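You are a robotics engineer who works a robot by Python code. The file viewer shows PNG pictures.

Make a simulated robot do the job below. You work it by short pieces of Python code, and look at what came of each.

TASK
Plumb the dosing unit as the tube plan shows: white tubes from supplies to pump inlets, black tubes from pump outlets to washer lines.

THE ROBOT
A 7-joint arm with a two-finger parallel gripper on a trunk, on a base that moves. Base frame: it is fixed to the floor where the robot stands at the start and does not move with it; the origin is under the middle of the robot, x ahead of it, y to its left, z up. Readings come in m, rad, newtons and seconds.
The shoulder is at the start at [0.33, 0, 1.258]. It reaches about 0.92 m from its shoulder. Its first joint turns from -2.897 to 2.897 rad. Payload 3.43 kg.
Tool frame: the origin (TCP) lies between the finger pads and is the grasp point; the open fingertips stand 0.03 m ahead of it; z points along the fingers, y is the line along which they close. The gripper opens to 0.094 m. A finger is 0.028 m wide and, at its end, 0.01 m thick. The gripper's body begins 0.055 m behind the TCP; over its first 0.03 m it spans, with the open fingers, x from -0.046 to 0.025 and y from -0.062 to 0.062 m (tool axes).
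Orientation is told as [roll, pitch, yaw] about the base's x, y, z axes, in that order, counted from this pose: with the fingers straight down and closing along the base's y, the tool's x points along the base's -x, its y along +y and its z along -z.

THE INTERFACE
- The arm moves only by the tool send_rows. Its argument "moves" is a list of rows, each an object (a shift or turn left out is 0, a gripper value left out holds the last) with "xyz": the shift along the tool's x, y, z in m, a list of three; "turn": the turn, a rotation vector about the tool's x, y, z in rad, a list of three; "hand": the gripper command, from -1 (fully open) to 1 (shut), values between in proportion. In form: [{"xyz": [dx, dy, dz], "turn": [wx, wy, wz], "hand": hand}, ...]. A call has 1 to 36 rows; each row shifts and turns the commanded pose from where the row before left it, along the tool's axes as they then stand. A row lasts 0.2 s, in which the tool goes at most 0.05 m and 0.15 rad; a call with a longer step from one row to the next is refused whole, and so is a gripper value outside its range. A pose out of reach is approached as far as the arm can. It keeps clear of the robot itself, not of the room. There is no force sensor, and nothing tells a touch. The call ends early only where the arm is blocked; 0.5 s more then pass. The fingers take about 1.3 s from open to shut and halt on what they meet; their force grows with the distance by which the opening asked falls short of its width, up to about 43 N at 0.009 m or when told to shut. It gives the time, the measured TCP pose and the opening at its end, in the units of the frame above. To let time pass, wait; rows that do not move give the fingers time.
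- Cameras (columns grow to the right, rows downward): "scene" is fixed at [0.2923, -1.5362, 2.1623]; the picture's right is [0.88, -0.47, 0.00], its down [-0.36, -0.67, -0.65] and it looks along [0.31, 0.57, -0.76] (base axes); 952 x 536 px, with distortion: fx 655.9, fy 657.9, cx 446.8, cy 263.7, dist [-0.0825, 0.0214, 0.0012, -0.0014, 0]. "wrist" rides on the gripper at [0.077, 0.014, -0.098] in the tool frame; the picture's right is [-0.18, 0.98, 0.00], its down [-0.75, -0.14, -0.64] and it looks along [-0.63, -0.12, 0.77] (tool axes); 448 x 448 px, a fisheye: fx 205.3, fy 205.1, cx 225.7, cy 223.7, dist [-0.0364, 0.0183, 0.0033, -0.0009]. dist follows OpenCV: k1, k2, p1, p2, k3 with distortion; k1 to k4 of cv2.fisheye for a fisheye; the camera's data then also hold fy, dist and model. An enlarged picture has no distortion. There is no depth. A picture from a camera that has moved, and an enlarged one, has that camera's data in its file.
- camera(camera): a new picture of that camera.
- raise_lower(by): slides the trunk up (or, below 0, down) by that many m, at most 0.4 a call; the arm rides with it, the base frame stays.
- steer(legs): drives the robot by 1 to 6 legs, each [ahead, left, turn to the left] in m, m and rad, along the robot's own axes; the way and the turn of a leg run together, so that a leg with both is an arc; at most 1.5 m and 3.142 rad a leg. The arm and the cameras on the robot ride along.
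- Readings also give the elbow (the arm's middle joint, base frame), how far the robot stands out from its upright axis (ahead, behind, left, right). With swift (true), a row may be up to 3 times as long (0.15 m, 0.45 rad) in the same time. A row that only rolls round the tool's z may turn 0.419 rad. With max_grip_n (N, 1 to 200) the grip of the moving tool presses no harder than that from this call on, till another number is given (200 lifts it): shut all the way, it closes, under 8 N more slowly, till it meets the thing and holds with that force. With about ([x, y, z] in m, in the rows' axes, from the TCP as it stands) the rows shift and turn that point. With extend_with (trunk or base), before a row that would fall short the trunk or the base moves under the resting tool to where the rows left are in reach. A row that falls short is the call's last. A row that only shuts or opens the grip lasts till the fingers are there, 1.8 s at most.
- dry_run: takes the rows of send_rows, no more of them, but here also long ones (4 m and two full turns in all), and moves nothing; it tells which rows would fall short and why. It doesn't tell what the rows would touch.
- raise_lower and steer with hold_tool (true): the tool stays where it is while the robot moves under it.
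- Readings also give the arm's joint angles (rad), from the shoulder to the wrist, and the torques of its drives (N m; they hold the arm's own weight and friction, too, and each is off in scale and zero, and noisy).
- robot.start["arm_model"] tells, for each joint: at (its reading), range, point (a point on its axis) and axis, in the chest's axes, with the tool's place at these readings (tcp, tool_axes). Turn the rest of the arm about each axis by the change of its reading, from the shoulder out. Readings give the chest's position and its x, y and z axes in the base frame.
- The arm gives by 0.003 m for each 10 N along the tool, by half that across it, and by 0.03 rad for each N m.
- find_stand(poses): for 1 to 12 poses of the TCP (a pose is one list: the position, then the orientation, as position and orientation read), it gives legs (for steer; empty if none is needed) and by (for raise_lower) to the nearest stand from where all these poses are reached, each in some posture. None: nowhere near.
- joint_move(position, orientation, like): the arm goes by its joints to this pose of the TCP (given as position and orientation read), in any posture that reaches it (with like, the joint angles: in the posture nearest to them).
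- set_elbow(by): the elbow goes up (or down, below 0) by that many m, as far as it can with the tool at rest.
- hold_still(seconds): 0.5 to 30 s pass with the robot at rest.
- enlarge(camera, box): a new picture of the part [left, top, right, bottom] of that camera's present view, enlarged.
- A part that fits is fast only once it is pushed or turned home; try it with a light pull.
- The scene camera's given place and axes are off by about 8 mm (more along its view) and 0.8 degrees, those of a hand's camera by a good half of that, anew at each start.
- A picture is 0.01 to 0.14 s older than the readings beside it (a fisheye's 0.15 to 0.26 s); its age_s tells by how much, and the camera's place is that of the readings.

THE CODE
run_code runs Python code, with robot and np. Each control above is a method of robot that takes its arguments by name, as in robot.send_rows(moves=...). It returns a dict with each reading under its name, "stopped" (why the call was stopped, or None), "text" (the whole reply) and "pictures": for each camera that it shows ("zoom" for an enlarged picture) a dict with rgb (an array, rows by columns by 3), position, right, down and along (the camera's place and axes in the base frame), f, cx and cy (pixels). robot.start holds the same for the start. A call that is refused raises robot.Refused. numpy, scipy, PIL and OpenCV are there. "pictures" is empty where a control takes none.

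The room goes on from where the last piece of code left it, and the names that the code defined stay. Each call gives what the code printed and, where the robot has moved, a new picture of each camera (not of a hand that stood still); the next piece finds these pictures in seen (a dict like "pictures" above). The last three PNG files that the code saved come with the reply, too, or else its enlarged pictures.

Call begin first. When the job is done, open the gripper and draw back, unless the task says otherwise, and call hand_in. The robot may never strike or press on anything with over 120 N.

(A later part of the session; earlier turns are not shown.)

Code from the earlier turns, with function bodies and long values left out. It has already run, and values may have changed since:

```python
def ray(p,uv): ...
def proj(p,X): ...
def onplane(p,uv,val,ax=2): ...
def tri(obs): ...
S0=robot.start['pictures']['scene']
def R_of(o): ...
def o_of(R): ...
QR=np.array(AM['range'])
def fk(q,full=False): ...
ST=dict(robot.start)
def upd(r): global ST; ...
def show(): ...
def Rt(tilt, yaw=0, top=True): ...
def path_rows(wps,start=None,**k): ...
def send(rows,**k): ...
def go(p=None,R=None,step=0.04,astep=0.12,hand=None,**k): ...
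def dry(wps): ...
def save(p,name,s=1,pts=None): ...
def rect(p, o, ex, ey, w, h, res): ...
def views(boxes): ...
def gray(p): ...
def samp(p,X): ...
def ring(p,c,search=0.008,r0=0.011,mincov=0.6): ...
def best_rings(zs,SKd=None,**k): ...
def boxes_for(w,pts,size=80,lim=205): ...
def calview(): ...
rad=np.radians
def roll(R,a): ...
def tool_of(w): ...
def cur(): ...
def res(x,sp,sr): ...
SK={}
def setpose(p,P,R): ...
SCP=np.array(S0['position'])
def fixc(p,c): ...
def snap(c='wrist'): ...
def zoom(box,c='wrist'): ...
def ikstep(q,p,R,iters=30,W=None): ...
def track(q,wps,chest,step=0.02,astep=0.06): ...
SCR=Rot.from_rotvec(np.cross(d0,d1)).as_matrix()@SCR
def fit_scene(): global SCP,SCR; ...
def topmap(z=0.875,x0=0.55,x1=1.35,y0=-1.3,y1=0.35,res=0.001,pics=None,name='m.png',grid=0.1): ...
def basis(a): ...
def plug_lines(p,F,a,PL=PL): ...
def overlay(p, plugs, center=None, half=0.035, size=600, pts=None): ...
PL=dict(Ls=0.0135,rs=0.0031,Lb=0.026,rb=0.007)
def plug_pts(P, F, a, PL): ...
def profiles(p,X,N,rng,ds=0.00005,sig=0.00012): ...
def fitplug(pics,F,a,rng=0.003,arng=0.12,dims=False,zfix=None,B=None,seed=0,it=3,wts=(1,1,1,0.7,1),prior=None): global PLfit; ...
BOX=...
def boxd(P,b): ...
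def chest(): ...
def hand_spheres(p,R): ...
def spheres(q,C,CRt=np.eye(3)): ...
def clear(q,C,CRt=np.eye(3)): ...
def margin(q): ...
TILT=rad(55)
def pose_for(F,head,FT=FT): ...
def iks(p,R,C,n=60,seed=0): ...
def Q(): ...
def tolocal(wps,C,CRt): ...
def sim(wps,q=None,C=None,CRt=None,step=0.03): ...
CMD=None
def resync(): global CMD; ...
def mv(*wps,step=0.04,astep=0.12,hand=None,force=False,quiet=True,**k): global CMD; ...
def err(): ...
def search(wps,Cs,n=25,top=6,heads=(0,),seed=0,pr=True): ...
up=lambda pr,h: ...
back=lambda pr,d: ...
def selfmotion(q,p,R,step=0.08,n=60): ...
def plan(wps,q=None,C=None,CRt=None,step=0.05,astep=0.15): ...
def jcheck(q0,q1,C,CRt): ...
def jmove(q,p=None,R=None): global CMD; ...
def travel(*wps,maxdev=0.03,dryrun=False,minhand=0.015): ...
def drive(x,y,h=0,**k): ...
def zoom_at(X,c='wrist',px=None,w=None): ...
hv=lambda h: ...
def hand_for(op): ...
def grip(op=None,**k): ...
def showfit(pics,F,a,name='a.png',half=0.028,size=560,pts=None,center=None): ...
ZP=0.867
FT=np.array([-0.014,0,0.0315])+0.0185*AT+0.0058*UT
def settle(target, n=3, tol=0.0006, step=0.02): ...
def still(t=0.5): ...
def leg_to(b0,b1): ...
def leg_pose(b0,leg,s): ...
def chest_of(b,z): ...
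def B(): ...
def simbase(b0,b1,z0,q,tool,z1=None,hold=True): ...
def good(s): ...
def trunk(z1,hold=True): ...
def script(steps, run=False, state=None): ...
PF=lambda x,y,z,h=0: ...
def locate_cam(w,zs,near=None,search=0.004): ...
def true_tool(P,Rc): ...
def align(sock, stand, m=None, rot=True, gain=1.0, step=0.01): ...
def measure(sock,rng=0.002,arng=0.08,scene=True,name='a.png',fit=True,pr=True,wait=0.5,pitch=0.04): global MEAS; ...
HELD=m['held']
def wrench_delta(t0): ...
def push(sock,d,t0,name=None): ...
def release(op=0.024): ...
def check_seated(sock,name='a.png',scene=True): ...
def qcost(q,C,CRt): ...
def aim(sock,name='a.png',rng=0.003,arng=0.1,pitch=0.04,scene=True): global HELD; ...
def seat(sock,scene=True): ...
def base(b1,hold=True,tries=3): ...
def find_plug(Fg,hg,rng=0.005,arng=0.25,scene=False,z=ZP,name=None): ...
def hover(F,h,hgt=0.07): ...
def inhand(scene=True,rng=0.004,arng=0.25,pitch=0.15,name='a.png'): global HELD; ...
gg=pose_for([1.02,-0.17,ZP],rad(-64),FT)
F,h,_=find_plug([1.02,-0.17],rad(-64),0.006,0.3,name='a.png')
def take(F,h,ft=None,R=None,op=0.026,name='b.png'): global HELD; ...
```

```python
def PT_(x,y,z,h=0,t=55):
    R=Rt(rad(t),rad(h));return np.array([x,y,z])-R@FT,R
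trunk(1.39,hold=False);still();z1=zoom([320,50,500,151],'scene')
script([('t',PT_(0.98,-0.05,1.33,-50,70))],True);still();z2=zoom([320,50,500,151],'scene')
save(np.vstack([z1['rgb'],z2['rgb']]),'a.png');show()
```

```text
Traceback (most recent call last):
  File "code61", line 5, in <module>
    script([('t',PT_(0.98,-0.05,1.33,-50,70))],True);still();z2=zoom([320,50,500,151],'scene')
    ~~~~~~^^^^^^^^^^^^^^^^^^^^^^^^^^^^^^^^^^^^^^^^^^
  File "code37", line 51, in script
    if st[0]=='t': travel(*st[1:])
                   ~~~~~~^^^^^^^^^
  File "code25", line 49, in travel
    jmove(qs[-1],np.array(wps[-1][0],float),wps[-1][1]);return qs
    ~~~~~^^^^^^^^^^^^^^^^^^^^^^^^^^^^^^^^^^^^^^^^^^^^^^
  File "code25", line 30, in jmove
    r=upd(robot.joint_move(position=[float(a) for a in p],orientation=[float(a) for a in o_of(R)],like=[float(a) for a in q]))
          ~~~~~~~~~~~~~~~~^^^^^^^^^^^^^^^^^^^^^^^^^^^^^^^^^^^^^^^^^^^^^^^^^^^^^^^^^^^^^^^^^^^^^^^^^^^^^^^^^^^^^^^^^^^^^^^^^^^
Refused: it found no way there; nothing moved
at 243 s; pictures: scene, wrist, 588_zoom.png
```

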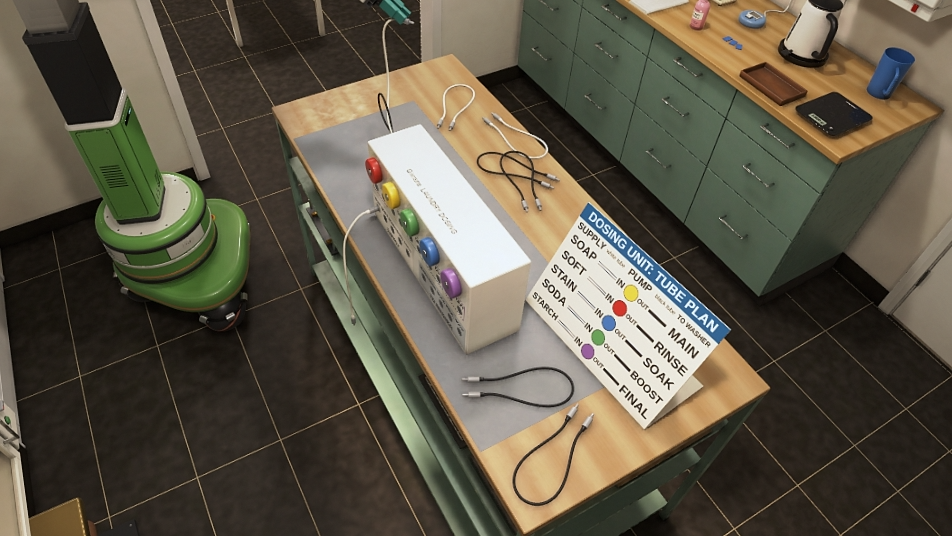

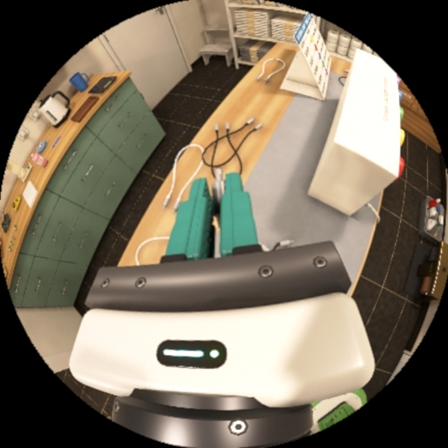

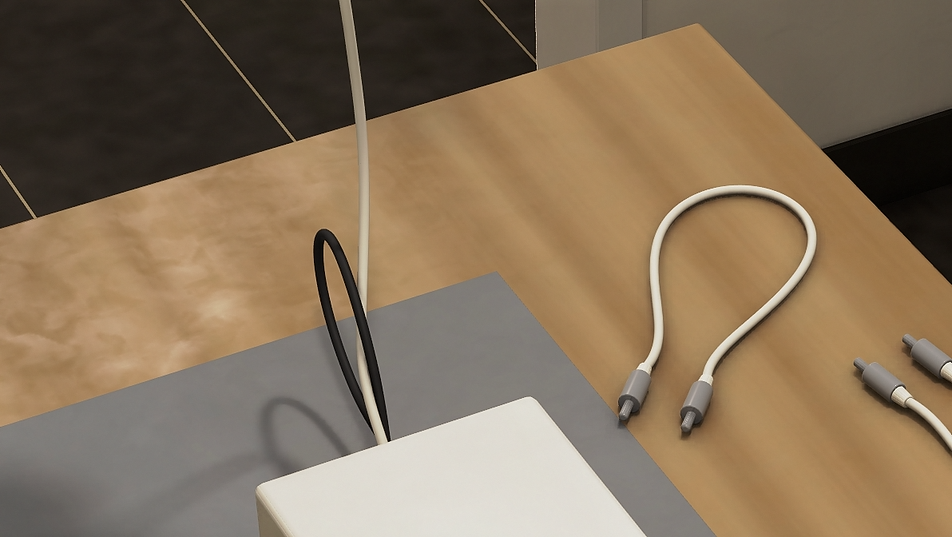

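```python
Sx=setpose(S0,SCP,SCR)
def localcam(b,z):
    C,CRt=chest_of(b,z);return setpose(Sx,CRt.T@(SCP-C),CRt.T@SCR)
print(tri([(localcam([0,0,0],1.258),(187,15)),(localcam([0.065,0.257,-1.025],1.32),(192,20))]))
show();C,CRt=chest();qs=plan([PT_(0.98,-0.05,1.33,-50,70)]);print(qs[-1]);print(fk(qs[-1],True)[2])
for q in ([-0.714,1.782,1.183,1.997,-0.984,-1.613,1.85],[-0.525,1.74,1.991,2.306,-0.478,-1.487,1.105],[-0.77,1.56,2.2,1.71,-0.61,-1.51,0.83]): print(fk(np.array(q),True)[2][3:6])
print(dry([PT_(0.98,-0.05,1.33,-50,70)]))
save(S0['rgb'][:120,:300],'a.png',4)
```

```text
(array([0.1114, 0.1609, 0.0504]), [0.0115, 0.0115])
t 242.6 p [0.9392, -0.0693, 1.2929] o [-0.004, 0.962, 2.178] open 0.0126 
 q [-0.642, 1.377, 1.253, 1.96, -0.925, -1.155, 2.471] elbow [0.8742, 0.3886, 1.3268] base [0.199, 0.4236, -0.341] chest [0.5143, 0.3113, 1.3884]
[-0.7969  1.2742  1.1501  2.145  -0.7472 -1.1171  2.4244]
[[-0.0001  0.0001  0.1002]
 [-0.0001  0.0001  0.0002]
 [ 0.0742  0.0762 -0.0323]
 [ 0.2755  0.233  -0.0936]
 [ 0.3384  0.1553 -0.0436]
 [ 0.3582 -0.0662  0.0253]
 [ 0.4149 -0.0996  0.0014]]
[[ 0.2946  0.2094  0.0918]
 [ 0.3484  0.1197  0.131 ]
 [ 0.3571 -0.113   0.1361]]
[[ 0.3357  0.155   0.0475]
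 [ 0.3526  0.0558 -0.0012]
 [ 0.2772 -0.1148 -0.1405]]
[[ 0.2871  0.2363 -0.026 ]
 [ 0.3644  0.188  -0.0906]
 [ 0.4146  0.0363 -0.26  ]]
every row is in reach
at 243 s; pictures: scene, wrist, a.png
```

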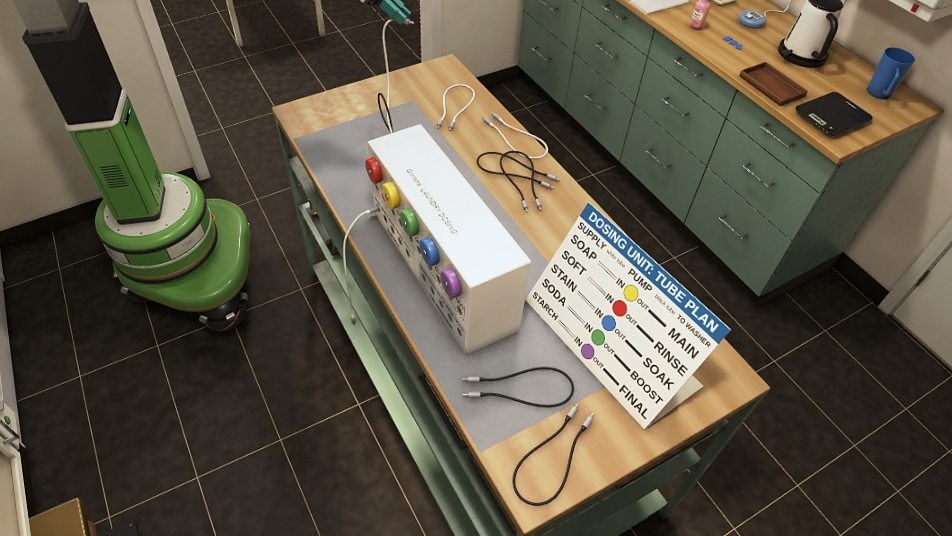

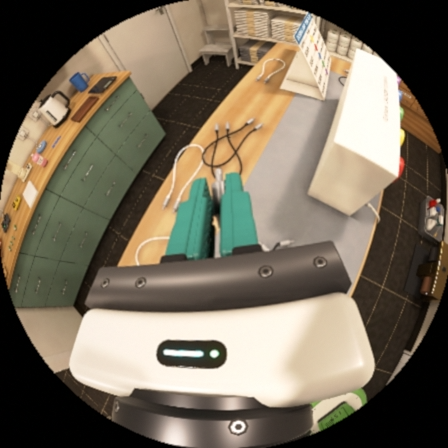

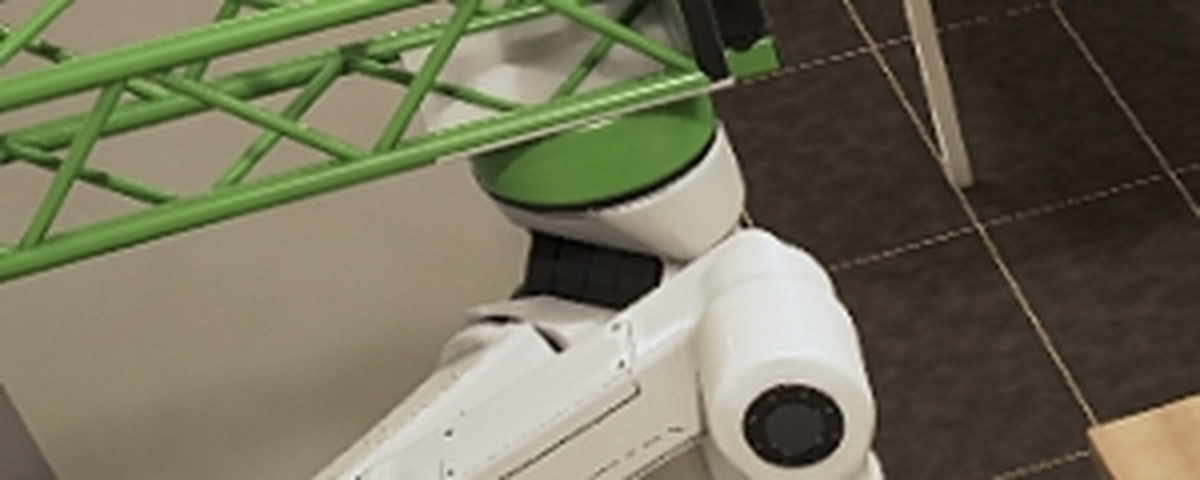

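```python
def jmove(q,p=None,R=None):
    global CMD
    C,CRt=chest()
    if p is None: p,R=fk(q);p=CRt@p+C;R=CRt@R
    try: r=upd(robot.joint_move(position=[float(a) for a in p],orientation=[float(a) for a in o_of(R)],like=[float(a) for a in q]))
    except robot.Refused as e:
        print('joint move refused, by rows instead',np.round(q,2));mv((p,R));return
    if r.get('stopped'): resync();raise RuntimeError(r['text'])
    CMD=(np.array(p),R)
    if np.abs(Q()-q).max()>0.15: print('posture differs',Q(),q)
mv(PT_(0.98,-0.05,1.33,-50,70),step=0.015);still();z1=zoom([320,50,500,151],'scene')
mv(PT_(0.98,-0.03,1.41,-45,80),step=0.015);still();z2=zoom([320,50,500,151],'scene')
save(np.vstack([z1['rgb'],z2['rgb']]),'a.png');show()
```

```text
t 248.0 p [0.949, 0.0025, 1.418] o [0.022, 1.392, 2.384] open 0.0126 
 q [-0.808, 1.358, 1.047, 2.232, -0.653, -1.175, 2.265] elbow [0.8548, 0.4484, 1.3273] base [0.199, 0.4236, -0.341] chest [0.5143, 0.3113, 1.3884]
at 248 s; pictures: scene, wrist, a.png
```

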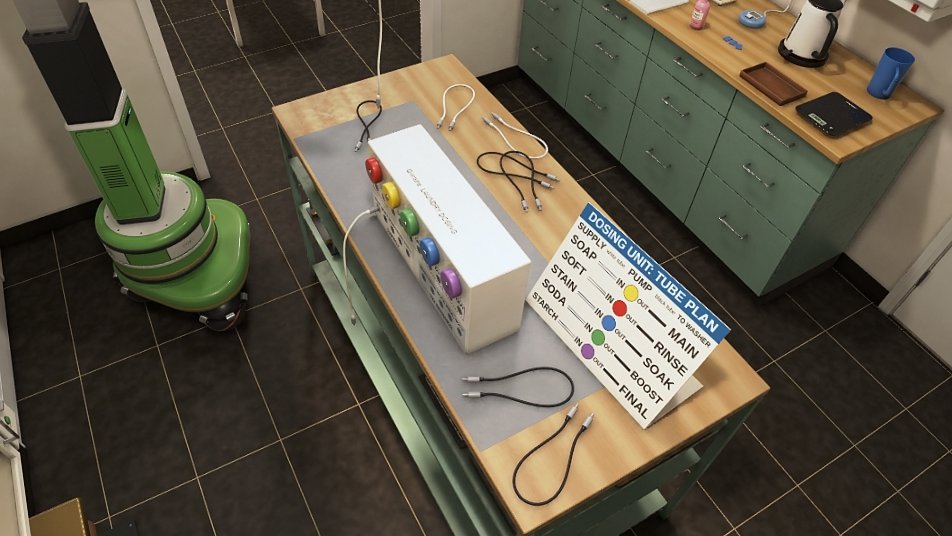

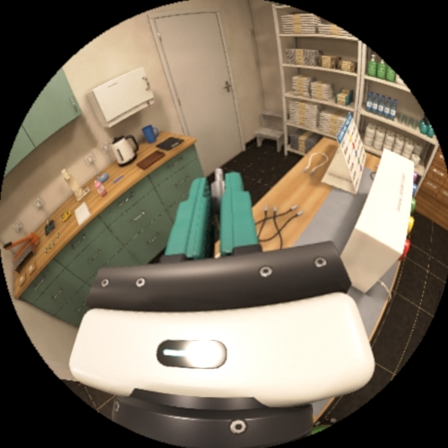

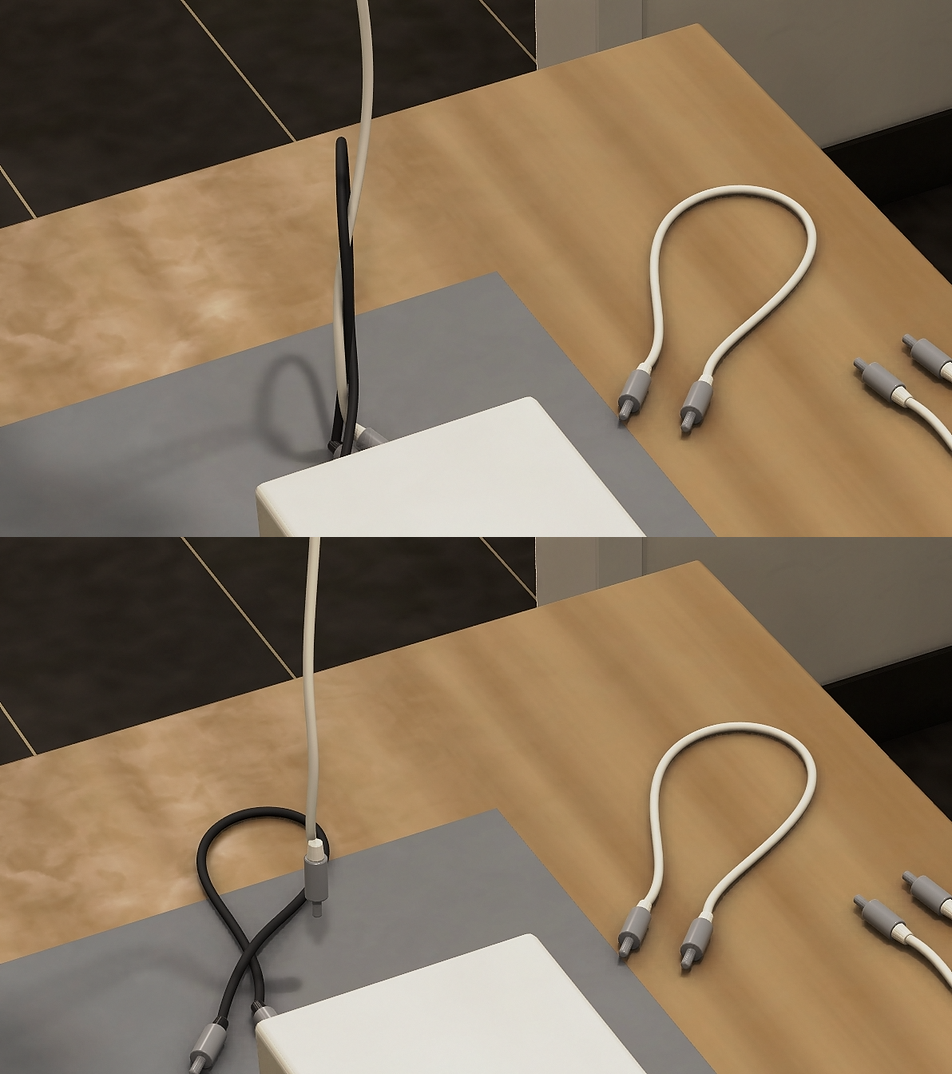

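```python
ys=SK['SOFT'][1]
steps=[('r',[0.03,0.42,rad(-42)]),('t',PT_(0.56,-0.36,1.2,-40,70),PF(0.58,ys,1.0,-20)),('b',[0.08,0.3,rad(-70)]),('t',PF(0.6,ys,0.97,0)),('b',[0.1,0.1,rad(-85)]),('z',1.32),('t',PF(0.62,ys,0.93,0)),('m',PF(0.69,ys,0.917))]
st=script(steps+[('m',PF(0.74,ys,0.917))])
```

```text
r  {'ok': True, 'margin': 0.334, 'arm': 0.39, 'hand': 0.319, 'jump': 0.0, 'bx': (np.float64(0.03), np.float64(0.2)), 'q': array([-0.81,  1.36,  1.05,  2.23, -0.65, -1.18,  2.26])}
t  {'ok': True, 'margin': 0.311, 'arm': 0.226, 'hand': 0.163, 'jump': 0, 'q': array([ 0.38,  0.52,  0.25,  1.48,  0.66, -1.41,  2.22])}
b  {'ok': np.True_, 'margin': 0.313, 'arm': 0.233, 'hand': 0.163, 'jump': 0.12, 'bx': (np.float64(0.03), np.float64(0.08)), 'q': array([-0.25,  0.06, -0.11,  2.07,  0.45, -1.27,  2.69])}
t  {'ok': True, 'margin': 0.413, 'arm': 0.225, 'hand': 0.152, 'jump': 0, 'q': array([-0.94,  0.33,  0.88,  1.83,  0.61, -1.59,  2.12])}
b  {'ok': np.True_, 'margin': 0.156, 'arm': 0.225, 'hand': 0.152, 'jump': 0.17, 'bx': (np.float64(0.08), np.float64(0.1)), 'q': array([-1.63, -0.15,  0.48,  2.16,  0.35, -1.1 ,  2.85])}
z  {'ok': np.True_, 'margin': 0.137, 'arm': 0.225, 'hand': 0.152, 'jump': 0.12, 'bx': (np.float64(0.1), np.float64(0.1)), 'q': array([-1.63, -0.05,  0.51,  2.3 ,  0.33, -1.33,  2.87])}
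t  {'ok': True, 'margin': 0.196, 'arm': 0.205, 'hand': 0.131, 'jump': 0, 'q': array([-1.01, -0.05, -0.11,  2.17,  0.32, -1.21,  2.81])}
m  {'ok': np.True_, 'margin': 0.137, 'arm': 0.135, 'hand': 0.061, 'jump': 0.08, 'q': array([-1.05,  0.1 , -0.15,  1.95,  0.27, -1.12,  2.86])}
m  {'ok': np.True_, 'margin': 0.094, 'arm': 0.085, 'hand': 0.011, 'jump': 0.08, 'q': array([-1.08,  0.22, -0.17,  1.79,  0.25, -1.07,  2.91])}
at 248 s; pictures: none, as the robot has not moved
```

```python
def qcost(q,C,CRt):
    m=np.minimum(q-QR[:,0],QR[:,1]-q);c=(1/(np.minimum(m,1.0)+0.05)**2).sum()*0.1
    ca,_=clear(q,C,CRt);c+=(max(0,0.10-ca)/0.04)**2
    c+=(max(0,q[1]-1.3)/0.4)**2+0.8*max(0,1.6-q[2])**2+2*max(0,0.7-q[1])**2
    return c
st=script(steps+[('m',PF(0.735,ys,0.917))])
```

```text
r  {'ok': True, 'margin': 0.334, 'arm': 0.39, 'hand': 0.319, 'jump': 0.0, 'bx': (np.float64(0.03), np.float64(0.2)), 'q': array([-0.81,  1.36,  1.05,  2.23, -0.65, -1.18,  2.26])}
t  {'ok': True, 'margin': 0.313, 'arm': 0.234, 'hand': 0.163, 'jump': 0, 'q': array([-0.03,  1.27,  1.72,  1.26, -0.37, -1.52,  1.33])}
b  {'ok': np.True_, 'margin': 0.394, 'arm': 0.225, 'hand': 0.163, 'jump': 0.14, 'bx': (np.float64(0.03), np.float64(0.08)), 'q': array([-1.07,  1.43,  2.03,  1.91, -0.35, -1.54,  1.13])}
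t  {'ok': True, 'margin': 0.339, 'arm': 0.207, 'hand': 0.152, 'jump': 0, 'q': array([-0.9 ,  1.36,  2.  ,  1.6 , -0.49, -1.67,  0.98])}
b  {'ok': np.True_, 'margin': 0.247, 'arm': 0.204, 'hand': 0.152, 'jump': 0.13, 'bx': (np.float64(0.08), np.float64(0.1)), 'q': array([-1.62,  1.57,  2.32,  2.02, -0.35, -1.5 ,  0.8 ])}
z  {'ok': np.True_, 'margin': 0.247, 'arm': 0.223, 'hand': 0.152, 'jump': 0.07, 'bx': (np.float64(0.1), np.float64(0.1)), 'q': array([-1.65,  1.71,  2.23,  2.14, -0.48, -1.51,  0.83])}
t  {'ok': True, 'margin': 0.445, 'arm': 0.197, 'hand': 0.131, 'jump': 0, 'q': array([-1.99,  1.25,  1.95,  2.07, -0.15, -1.56,  1.39])}
m  {'ok': np.True_, 'margin': 0.445, 'arm': 0.126, 'hand': 0.061, 'jump': 0.08, 'q': array([-1.96,  1.26,  1.9 ,  1.85, -0.19, -1.36,  1.45])}
m  {'ok': np.True_, 'margin': 0.644, 'arm': 0.081, 'hand': 0.016, 'jump': 0.08, 'q': array([-1.93,  1.28,  1.87,  1.7 , -0.23, -1.25,  1.5 ])}
at 248 s; pictures: none, as the robot has not moved
```

```python
script(steps,True);show();aim('SOFT')
```

```text
base landed [ 0.099   0.1949 -1.36  ] for [ 0.1     0.1    -1.4835] [-1.286  1.438  2.149  1.876 -0.433 -1.644  0.888] cut short: leg 1
t 276.9 p [0.6548, -0.4032, 0.9422] o [0.0, 0.957, 3.138] open 0.0126 
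 q [-1.986, 1.204, 1.854, 1.852, -0.164, -1.368, 1.527] elbow [0.4475, -0.0909, 1.1776] base [0.1002, 0.1019, -1.482] chest [0.1281, -0.2258, 1.3215]
rings 6 0.25 corr [ 0.2 -0.5  0.6] | tip-sock [-22.52   0.25   1.43] axis [ 1.    -0.004 -0.021] sc 0.49 | held [ 0.7  0.4 42.1] [0.558 0.003 0.83 ]
rings 6 0.31 corr [-1.2 -0.1  1. ] | tip-sock [-7.86 -1.22 -0.11] axis [ 1.    -0.002  0.009] sc 0.44 | held [ 0.6  0.7 42.1] [0.567 0.002 0.824]
at 280 s; pictures: scene, wrist, a.png
```

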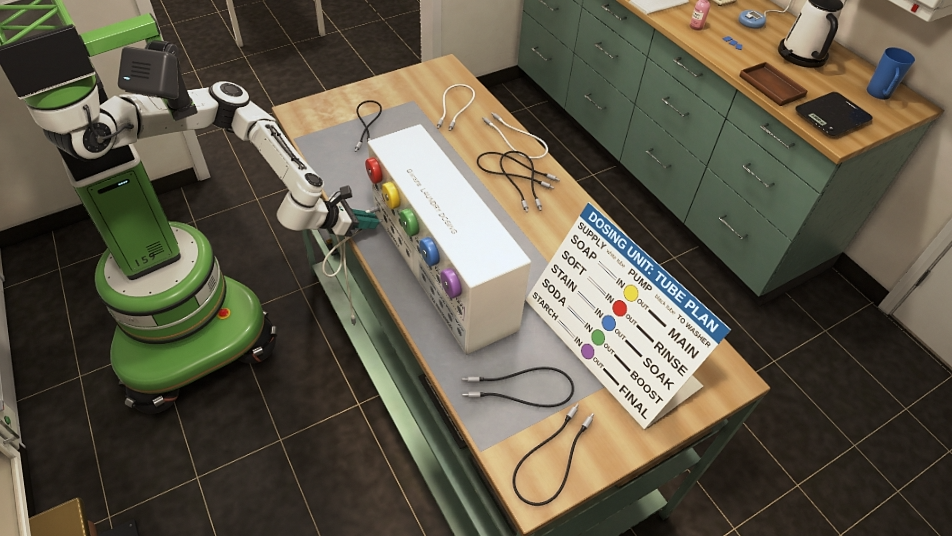

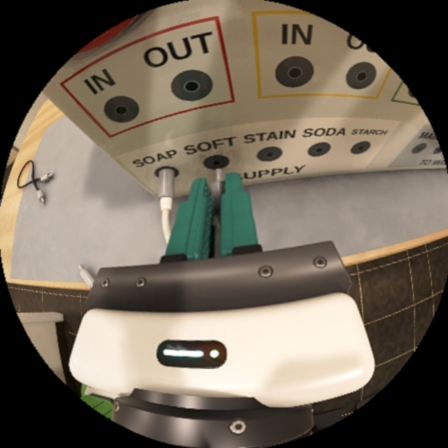

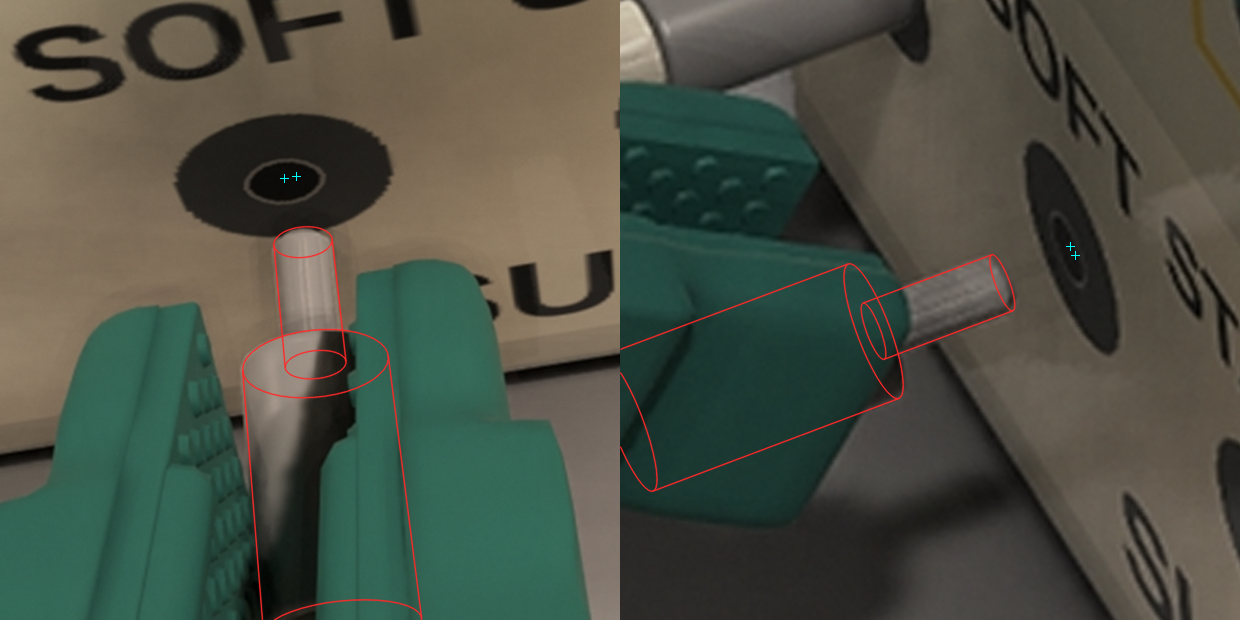

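```python
save(zoom([270,190,430,335],'scene'),'a.png');save(zoom([50,220,150,320]),'b.png',1.5)
```

```text
at 280 s; pictures: a.png, b.png
```

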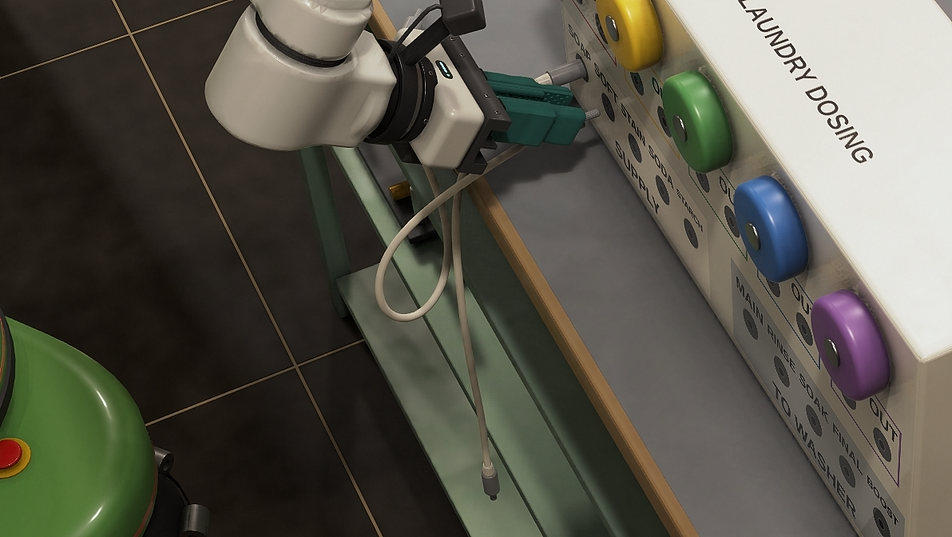

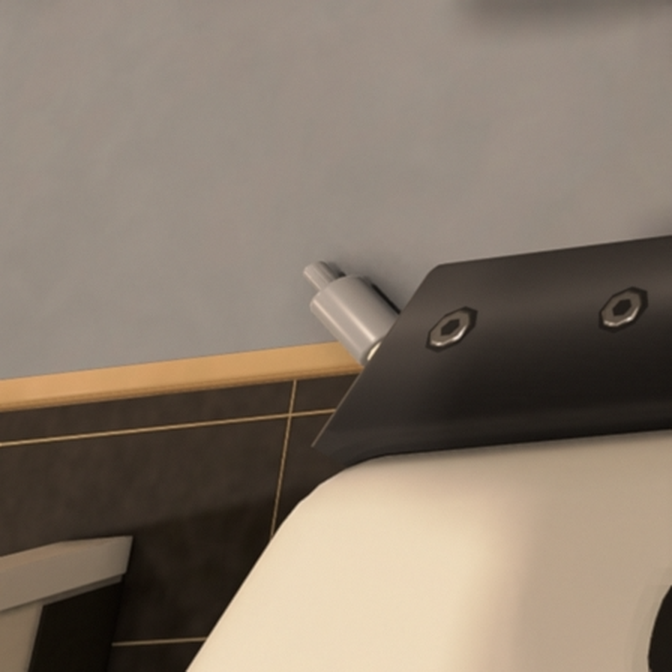

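```python
steps=[('m',PF(0.65,ys,0.93)),('Z',1.39),('t',PT_(0.68,-0.40,1.2,-10,70),PT_(0.66,-0.40,1.38,-15,90))]
script(steps+[('m',PT_(0.6,-0.45,1.38,-25,90))]);
```

```text
m  {'ok': np.True_, 'margin': 0.517, 'arm': 0.113, 'hand': 0.048, 'jump': 0.1, 'q': array([-2.01,  1.2 ,  1.88,  2.  , -0.14, -1.49,  1.49])}
Z  {'ok': True, 'margin': 0.517, 'arm': 0.167, 'hand': 0.101, 'jump': 0.0, 'bx': (np.float64(0.1), np.float64(0.1)), 'q': array([-2.01,  1.2 ,  1.88,  2.  , -0.14, -1.49,  1.49])}
t  {'ok': True, 'margin': 0.123, 'arm': 0.175, 'hand': 0.11, 'jump': 0, 'q': array([-2.23,  1.35,  1.27,  2.44, -0.14, -1.42,  1.94])}
m BAD {'ok': np.True_, 'margin': 0.011, 'arm': 0.315, 'hand': 0.256, 'jump': 0.04, 'q': array([-2.19,  1.35,  1.26,  2.55, -0.19, -1.41,  1.93])}
at 280 s; pictures: none, as the robot has not moved
```

```python
steps=[('m',PF(0.66,ys,0.94)),('Z',1.39),('t',PT_(0.68,-0.36,1.2,-10,70),PT_(0.68,-0.32,1.38,-15,85))]
script(steps,True);still(1);z1=zoom([230,60,470,300],'scene')
script([('r',[0.0,0.03,rad(-85)])],True);still(3);z2=zoom([230,60,470,300],'scene')
save(np.hstack([z1['rgb'][:,200:750],z2['rgb'][:,100:650]]),'a.png')
```

```text
posture differs [-2.433  1.588  1.41   2.388 -0.33  -1.227  1.73 ] [-2.432   1.3127  1.2834  2.3847 -0.3348 -1.2546  2.0331]
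posture differs [-2.494  1.635  1.332  2.388 -0.372 -1.145  1.737] [-2.4349  1.2145  1.1237  2.3807 -0.4033 -1.2265  2.2124]
at 292 s; pictures: scene, wrist, a.png
```

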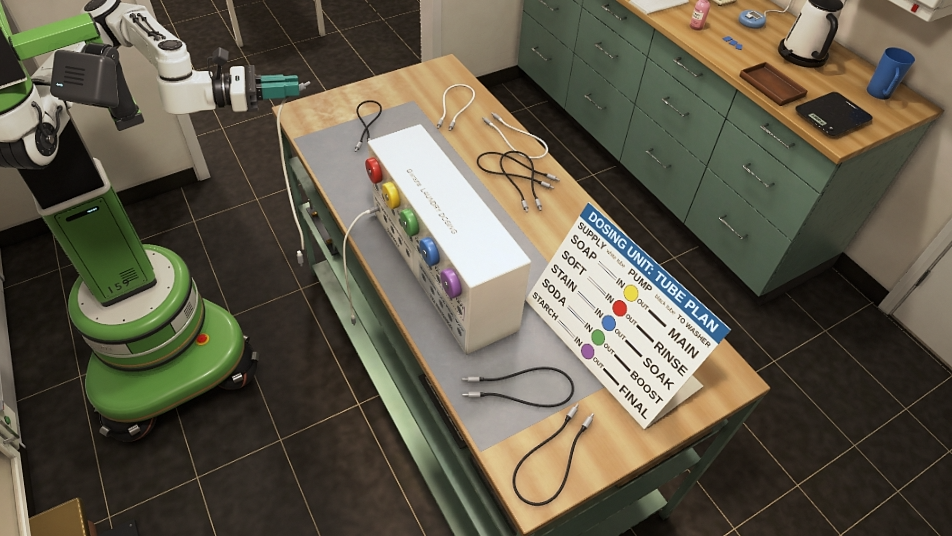

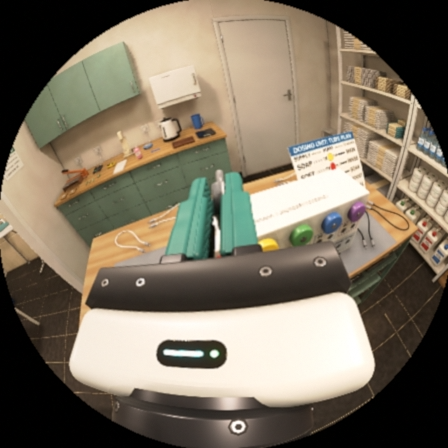

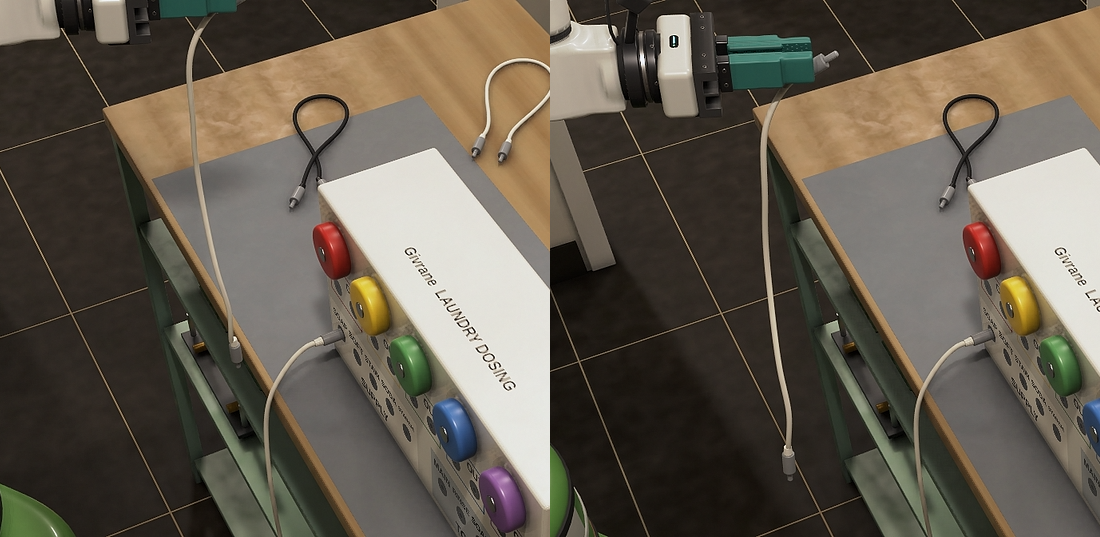

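```python
Cz=ST['chest position'][2]
print(tri([(localcam([0.1002,0.1019,-1.482],1.3215),(183,108)),(localcam(B(),Cz),(128,118)),(localcam([0.065,0.257,-1.025],1.32),(205,18))]))
print(onplane(localcam(B(),Cz),(85,77),0.2,1),onplane(localcam(B(),Cz),(85,77),0.15,1))
still(6)
steps=[('Z',1.30),('t',PT_(0.6,ys,1.15,-5,70),PF(0.61,ys,0.97,0)),('t',PF(0.62,ys,0.93,0)),('m',PF(0.69,ys,0.917))]
script(steps+[('m',PF(0.735,ys,0.917))]);
```

```text
(array([0.1196, 0.2   , 0.041 ]), [0.0031, 0.0076, 0.0107])
[-10.2464   0.2     -5.7216] [3.1727 0.15   1.8617]
Z  {'ok': True, 'margin': 0.177, 'arm': 0.335, 'hand': 0.259, 'jump': 0.0, 'bx': (np.float64(-0.0), np.float64(-0.0)), 'q': array([-2.49,  1.63,  1.33,  2.39, -0.37, -1.14,  1.74])}
t  {'ok': True, 'margin': 0.204, 'arm': 0.213, 'hand': 0.143, 'jump': 0, 'q': array([-2.23,  1.22,  1.7 ,  1.99, -0.27, -1.34,  1.77])}
t  {'ok': True, 'margin': 0.648, 'arm': 0.197, 'hand': 0.131, 'jump': 0, 'q': array([-2.21,  1.17,  1.75,  1.9 , -0.2 , -1.26,  1.76])}
m  {'ok': np.True_, 'margin': 0.648, 'arm': 0.127, 'hand': 0.061, 'jump': 0.1, 'q': array([-2.11,  1.18,  1.69,  1.62, -0.25, -1.08,  1.81])}
m  {'ok': np.True_, 'margin': 0.752, 'arm': 0.083, 'hand': 0.016, 'jump': 0.1, 'q': array([-2.03,  1.2 ,  1.65,  1.43, -0.3 , -0.97,  1.86])}
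at 302 s; pictures: scene, wrist
```

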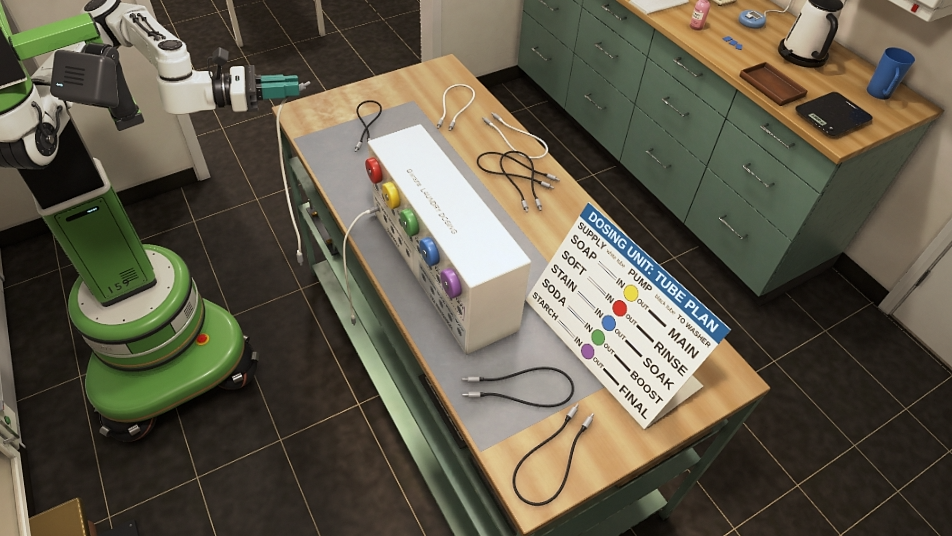

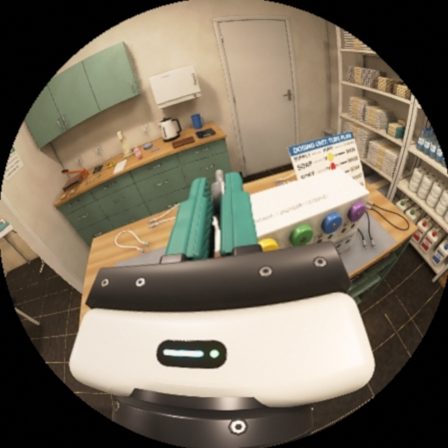

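```python
def qcost(q,C,CRt):
    m=np.minimum(q-QR[:,0],QR[:,1]-q);c=(1/(np.minimum(m,1.0)+0.05)**2).sum()*0.1
    P,r,n=spheres(q,np.zeros(3));D=np.array([boxd(P[:n]@CRt.T+C,b)-r[:n] for b in BOX.values()]);c+=(max(0,0.10-D.min())/0.04)**2
    d=(np.linalg.norm(P-[0.12,0.2,0.07],axis=1)-r).min();c+=(max(0,0.10-d)/0.03)**2
    c+=(max(0,q[1]-1.3)/0.4)**2+0.8*max(0,1.6-q[2])**2+2*max(0,0.7-q[1])**2
    return c
script(steps[:3],True);still(3);mv(PF(0.69,ys,0.917),step=0.01);aim('SOFT')
```

```text
rings 6 0.28 corr [-0.8 -0.6 -0.4] | tip-sock [-24.13  -1.54  -0.86] axis [ 0.998  0.001 -0.056] sc 0.49 | held [-0.3  0.5 42.4] [ 0.528 -0.001  0.85 ]
rings 6 0.22 corr [-1.  -1.5  0.6] | tip-sock [-5.99  0.44 -0.51] axis [ 1.    -0.002  0.004] sc 0.47 | held [-0.5  0.4 43.2] [0.532 0.003 0.846]
at 325 s; pictures: scene, wrist, a.png
```

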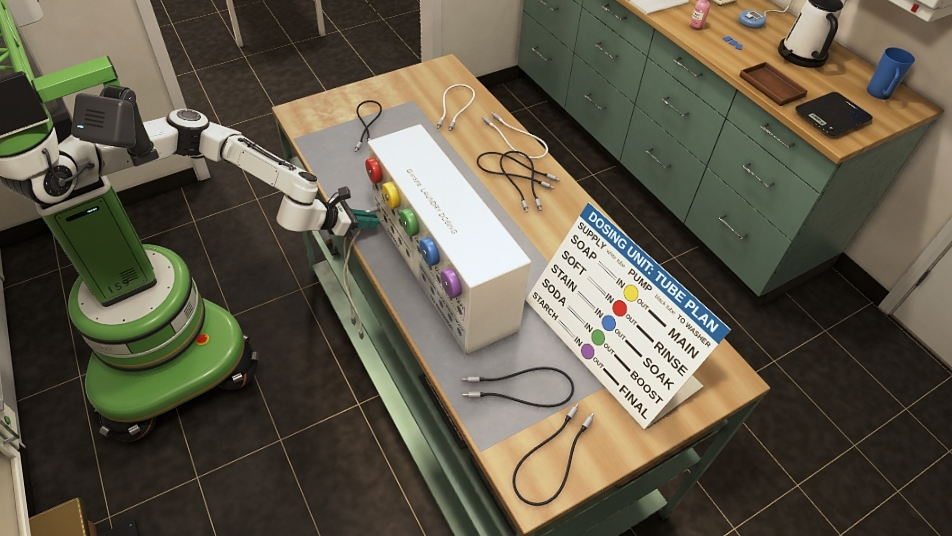

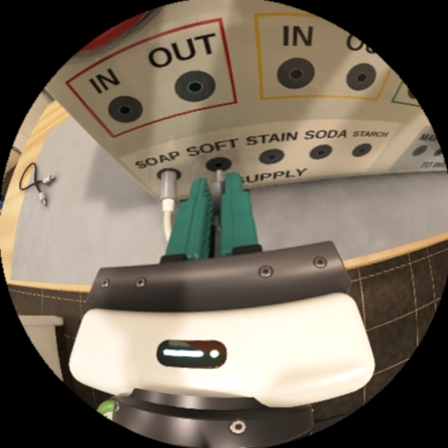

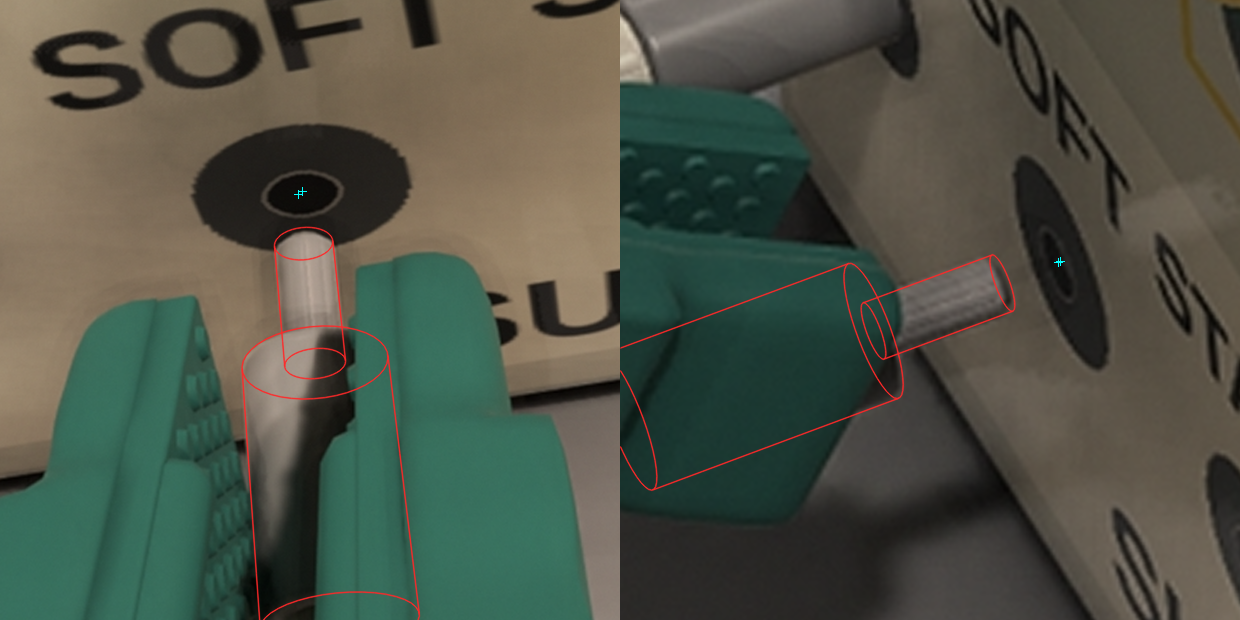

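```python
seat('SOFT');save(zoom([290,190,470,350],'scene'),'a.png')
```

```text
aimed [-2.92 -0.07 -0.07] [ 1.    -0.002  0.003] 1
cmd x 0.6764 tip-sock [-0.4  0.4 -0.2] lag [ 0.9  0.9 -0.7] force [-0.2  0.4  0. ] open 0.0126
cmd x 0.6784 tip-sock [1.7 0.2 0.1] lag [ 0.7  1.1 -1.1] force [-0.8  0.4 -1.2] open 0.0126
cmd x 0.6804 tip-sock [ 3.1  0.1 -0.3] lag [ 1.3  1.1 -0.8] force [-3.  -0.7 -2.2] open 0.0126
cmd x 0.6844 tip-sock [ 4.6  0.1 -0.4] lag [ 3.8  1.3 -0.7] force [-5.2  1.  -0.5] open 0.0126
cmd x 0.6884 tip-sock [ 7.9  0.1 -0.4] lag [ 4.4  1.1 -0.8] force [-6.2 -0.8 -1.2] open 0.0126
cmd x 0.6904 tip-sock [ 9.1  0.1 -0.4] lag [ 5.1  1.1 -0.9] force [-12.6   0.9   1.5] open 0.0126
cmd x 0.6924 tip-sock [ 9.6  0.  -0.4] lag [ 6.6  1.4 -1. ] force [-13.7   2.4   0.1] open 0.0126
cmd x 0.6944 tip-sock [13.2  0.  -0.4] lag [ 5.   1.3 -1. ] force [-12.9   1.7  -0.6] open 0.0126
cmd x 0.6964 tip-sock [13.6  0.  -0.4] lag [ 6.5  1.3 -1.1] force [-12.3   1.7  -1.7] open 0.0126
cmd x 0.6984 tip-sock [14.   0.  -0.5] lag [ 8.2  1.3 -1.1] force [-16.    1.3   0.4] open 0.0126
cmd x 0.6908 tip-sock [14.   0.  -0.4] lag [ 0.7  1.1 -0.7] force [ 1.9 -1.2 -3.4] open 0.0126
cmd x 0.6878 tip-sock [13.9  0.  -0.3] lag [-2.   1.  -0.4] force [ 8.9 -1.8 -3.1] open 0.0126
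depth 14.0, after pull 13.9 OK
SOFT rings 6 body front - socket, mm [-0.1   0.16  0.02] axis [ 1.    -0.016  0.008] 0.57
at 348 s; pictures: scene, wrist, b.png, a.png
```

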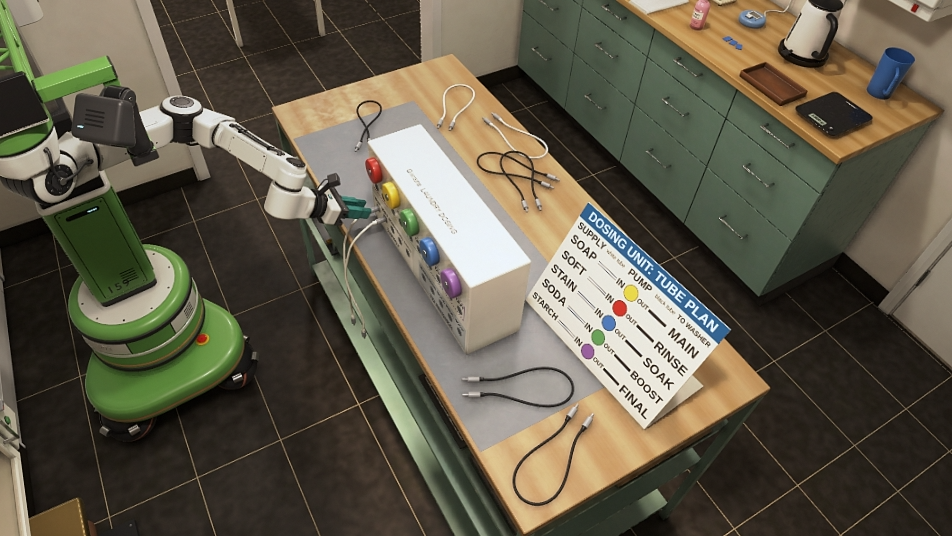

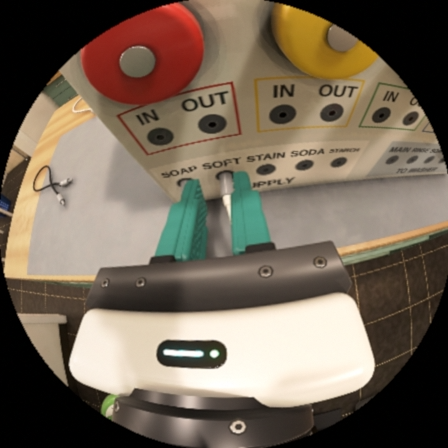

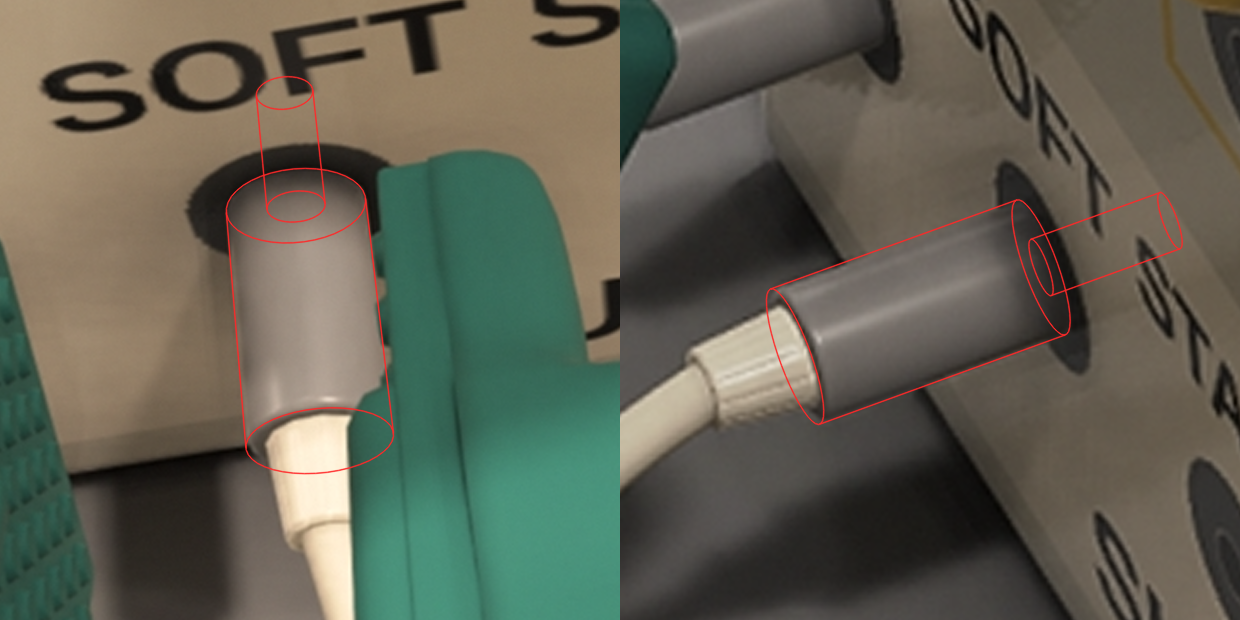

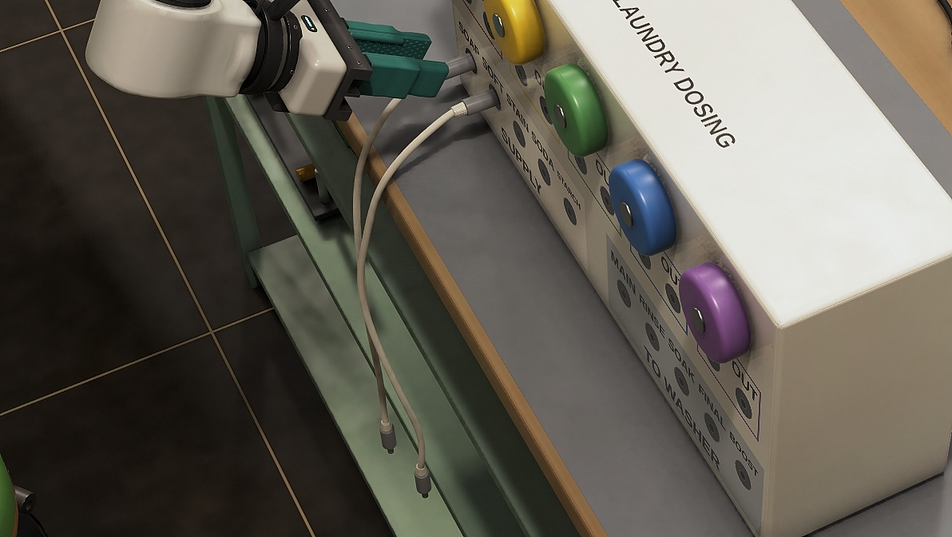

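```python
S=snap('scene');zq=zoom([420,75,570,160],'scene')
W2a=onplane(zq,(128,305),ZP);save(zq,'a.png')
toleft=[('t',PF(0.66,-0.38,1.03,-10)),('b',[0.05,0.25,rad(-70)]),('t',PF(0.66,-0.28,1.05,-30)),('b',[0.14,0.42,rad(-45)]),('t',PF(0.8,-0.15,1.05,-50)),('b',[0.25,0.42,rad(-15)]),('t',PF(0.95,-0.1,1.05,-80))]
st=script(toleft)
script([('b',[0.33,0.4,rad(-5)]),('z',1.25),('t',PF(1.07,-0.08,0.95,-135)),('m',PF(1.07,-0.08,ZP,-135))],state=st);
```

```text
t  {'ok': True, 'margin': 0.542, 'arm': 0.143, 'hand': 0.073, 'jump': 0, 'q': array([-2.32,  1.31,  1.58,  1.88, -0.53, -1.05,  2.09])}
b  {'ok': np.True_, 'margin': 0.335, 'arm': 0.166, 'hand': 0.103, 'jump': 0.15, 'bx': (np.float64(-0.0), np.float64(0.05)), 'q': array([-1.47,  1.17,  1.49,  2.01, -0.27, -1.67,  1.79])}
t  {'ok': True, 'margin': 0.358, 'arm': 0.166, 'hand': 0.103, 'jump': 0, 'q': array([-1.97,  1.3 ,  1.59,  2.21, -0.54, -1.15,  2.1 ])}
b  {'ok': np.True_, 'margin': 0.098, 'arm': 0.206, 'hand': 0.139, 'jump': 0.22, 'bx': (np.float64(0.05), np.float64(0.14)), 'q': array([-0.57,  1.09,  1.41,  2.15, -0.2 , -1.91,  1.8 ])}
t  {'ok': True, 'margin': 0.275, 'arm': 0.201, 'hand': 0.131, 'jump': 0, 'q': array([-1.35,  1.2 ,  1.54,  2.18, -0.62, -1.07,  2.34])}
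b  {'ok': np.True_, 'margin': 0.219, 'arm': 0.183, 'hand': 0.184, 'jump': 0.17, 'bx': (np.float64(0.14), np.float64(0.25)), 'q': array([-0.13,  1.  ,  1.41,  2.26, -0.25, -1.69,  2.05])}
t  {'ok': True, 'margin': 0.273, 'arm': 0.183, 'hand': 0.184, 'jump': 0, 'q': array([-0.58,  1.58,  1.82,  1.86, -1.16, -0.39,  2.73])}
b  {'ok': np.True_, 'margin': 0.273, 'arm': 0.261, 'hand': 0.206, 'jump': 0.21, 'bx': (np.float64(0.25), np.float64(0.33)), 'q': array([-0.3 ,  1.4 ,  1.66,  2.06, -0.81, -0.75,  2.44])}
z  {'ok': np.True_, 'margin': 0.485, 'arm': 0.261, 'hand': 0.206, 'jump': 0.06, 'bx': (np.float64(0.33), np.float64(0.33)), 'q': array([-0.3 ,  1.49,  1.58,  2.08, -0.93, -0.78,  2.43])}
t  {'ok': True, 'margin': 0.104, 'arm': 0.161, 'hand': 0.106, 'jump': 0, 'q': array([-0.1 ,  1.32,  1.5 ,  1.19,  0.89,  1.23,  1.36])}
m  {'ok': np.True_, 'margin': 0.764, 'arm': 0.078, 'hand': 0.023, 'jump': 0.08, 'q': array([-0.02,  1.21,  1.51,  1.01,  0.94,  1.24,  1.52])}
at 348 s; pictures: a.png
```

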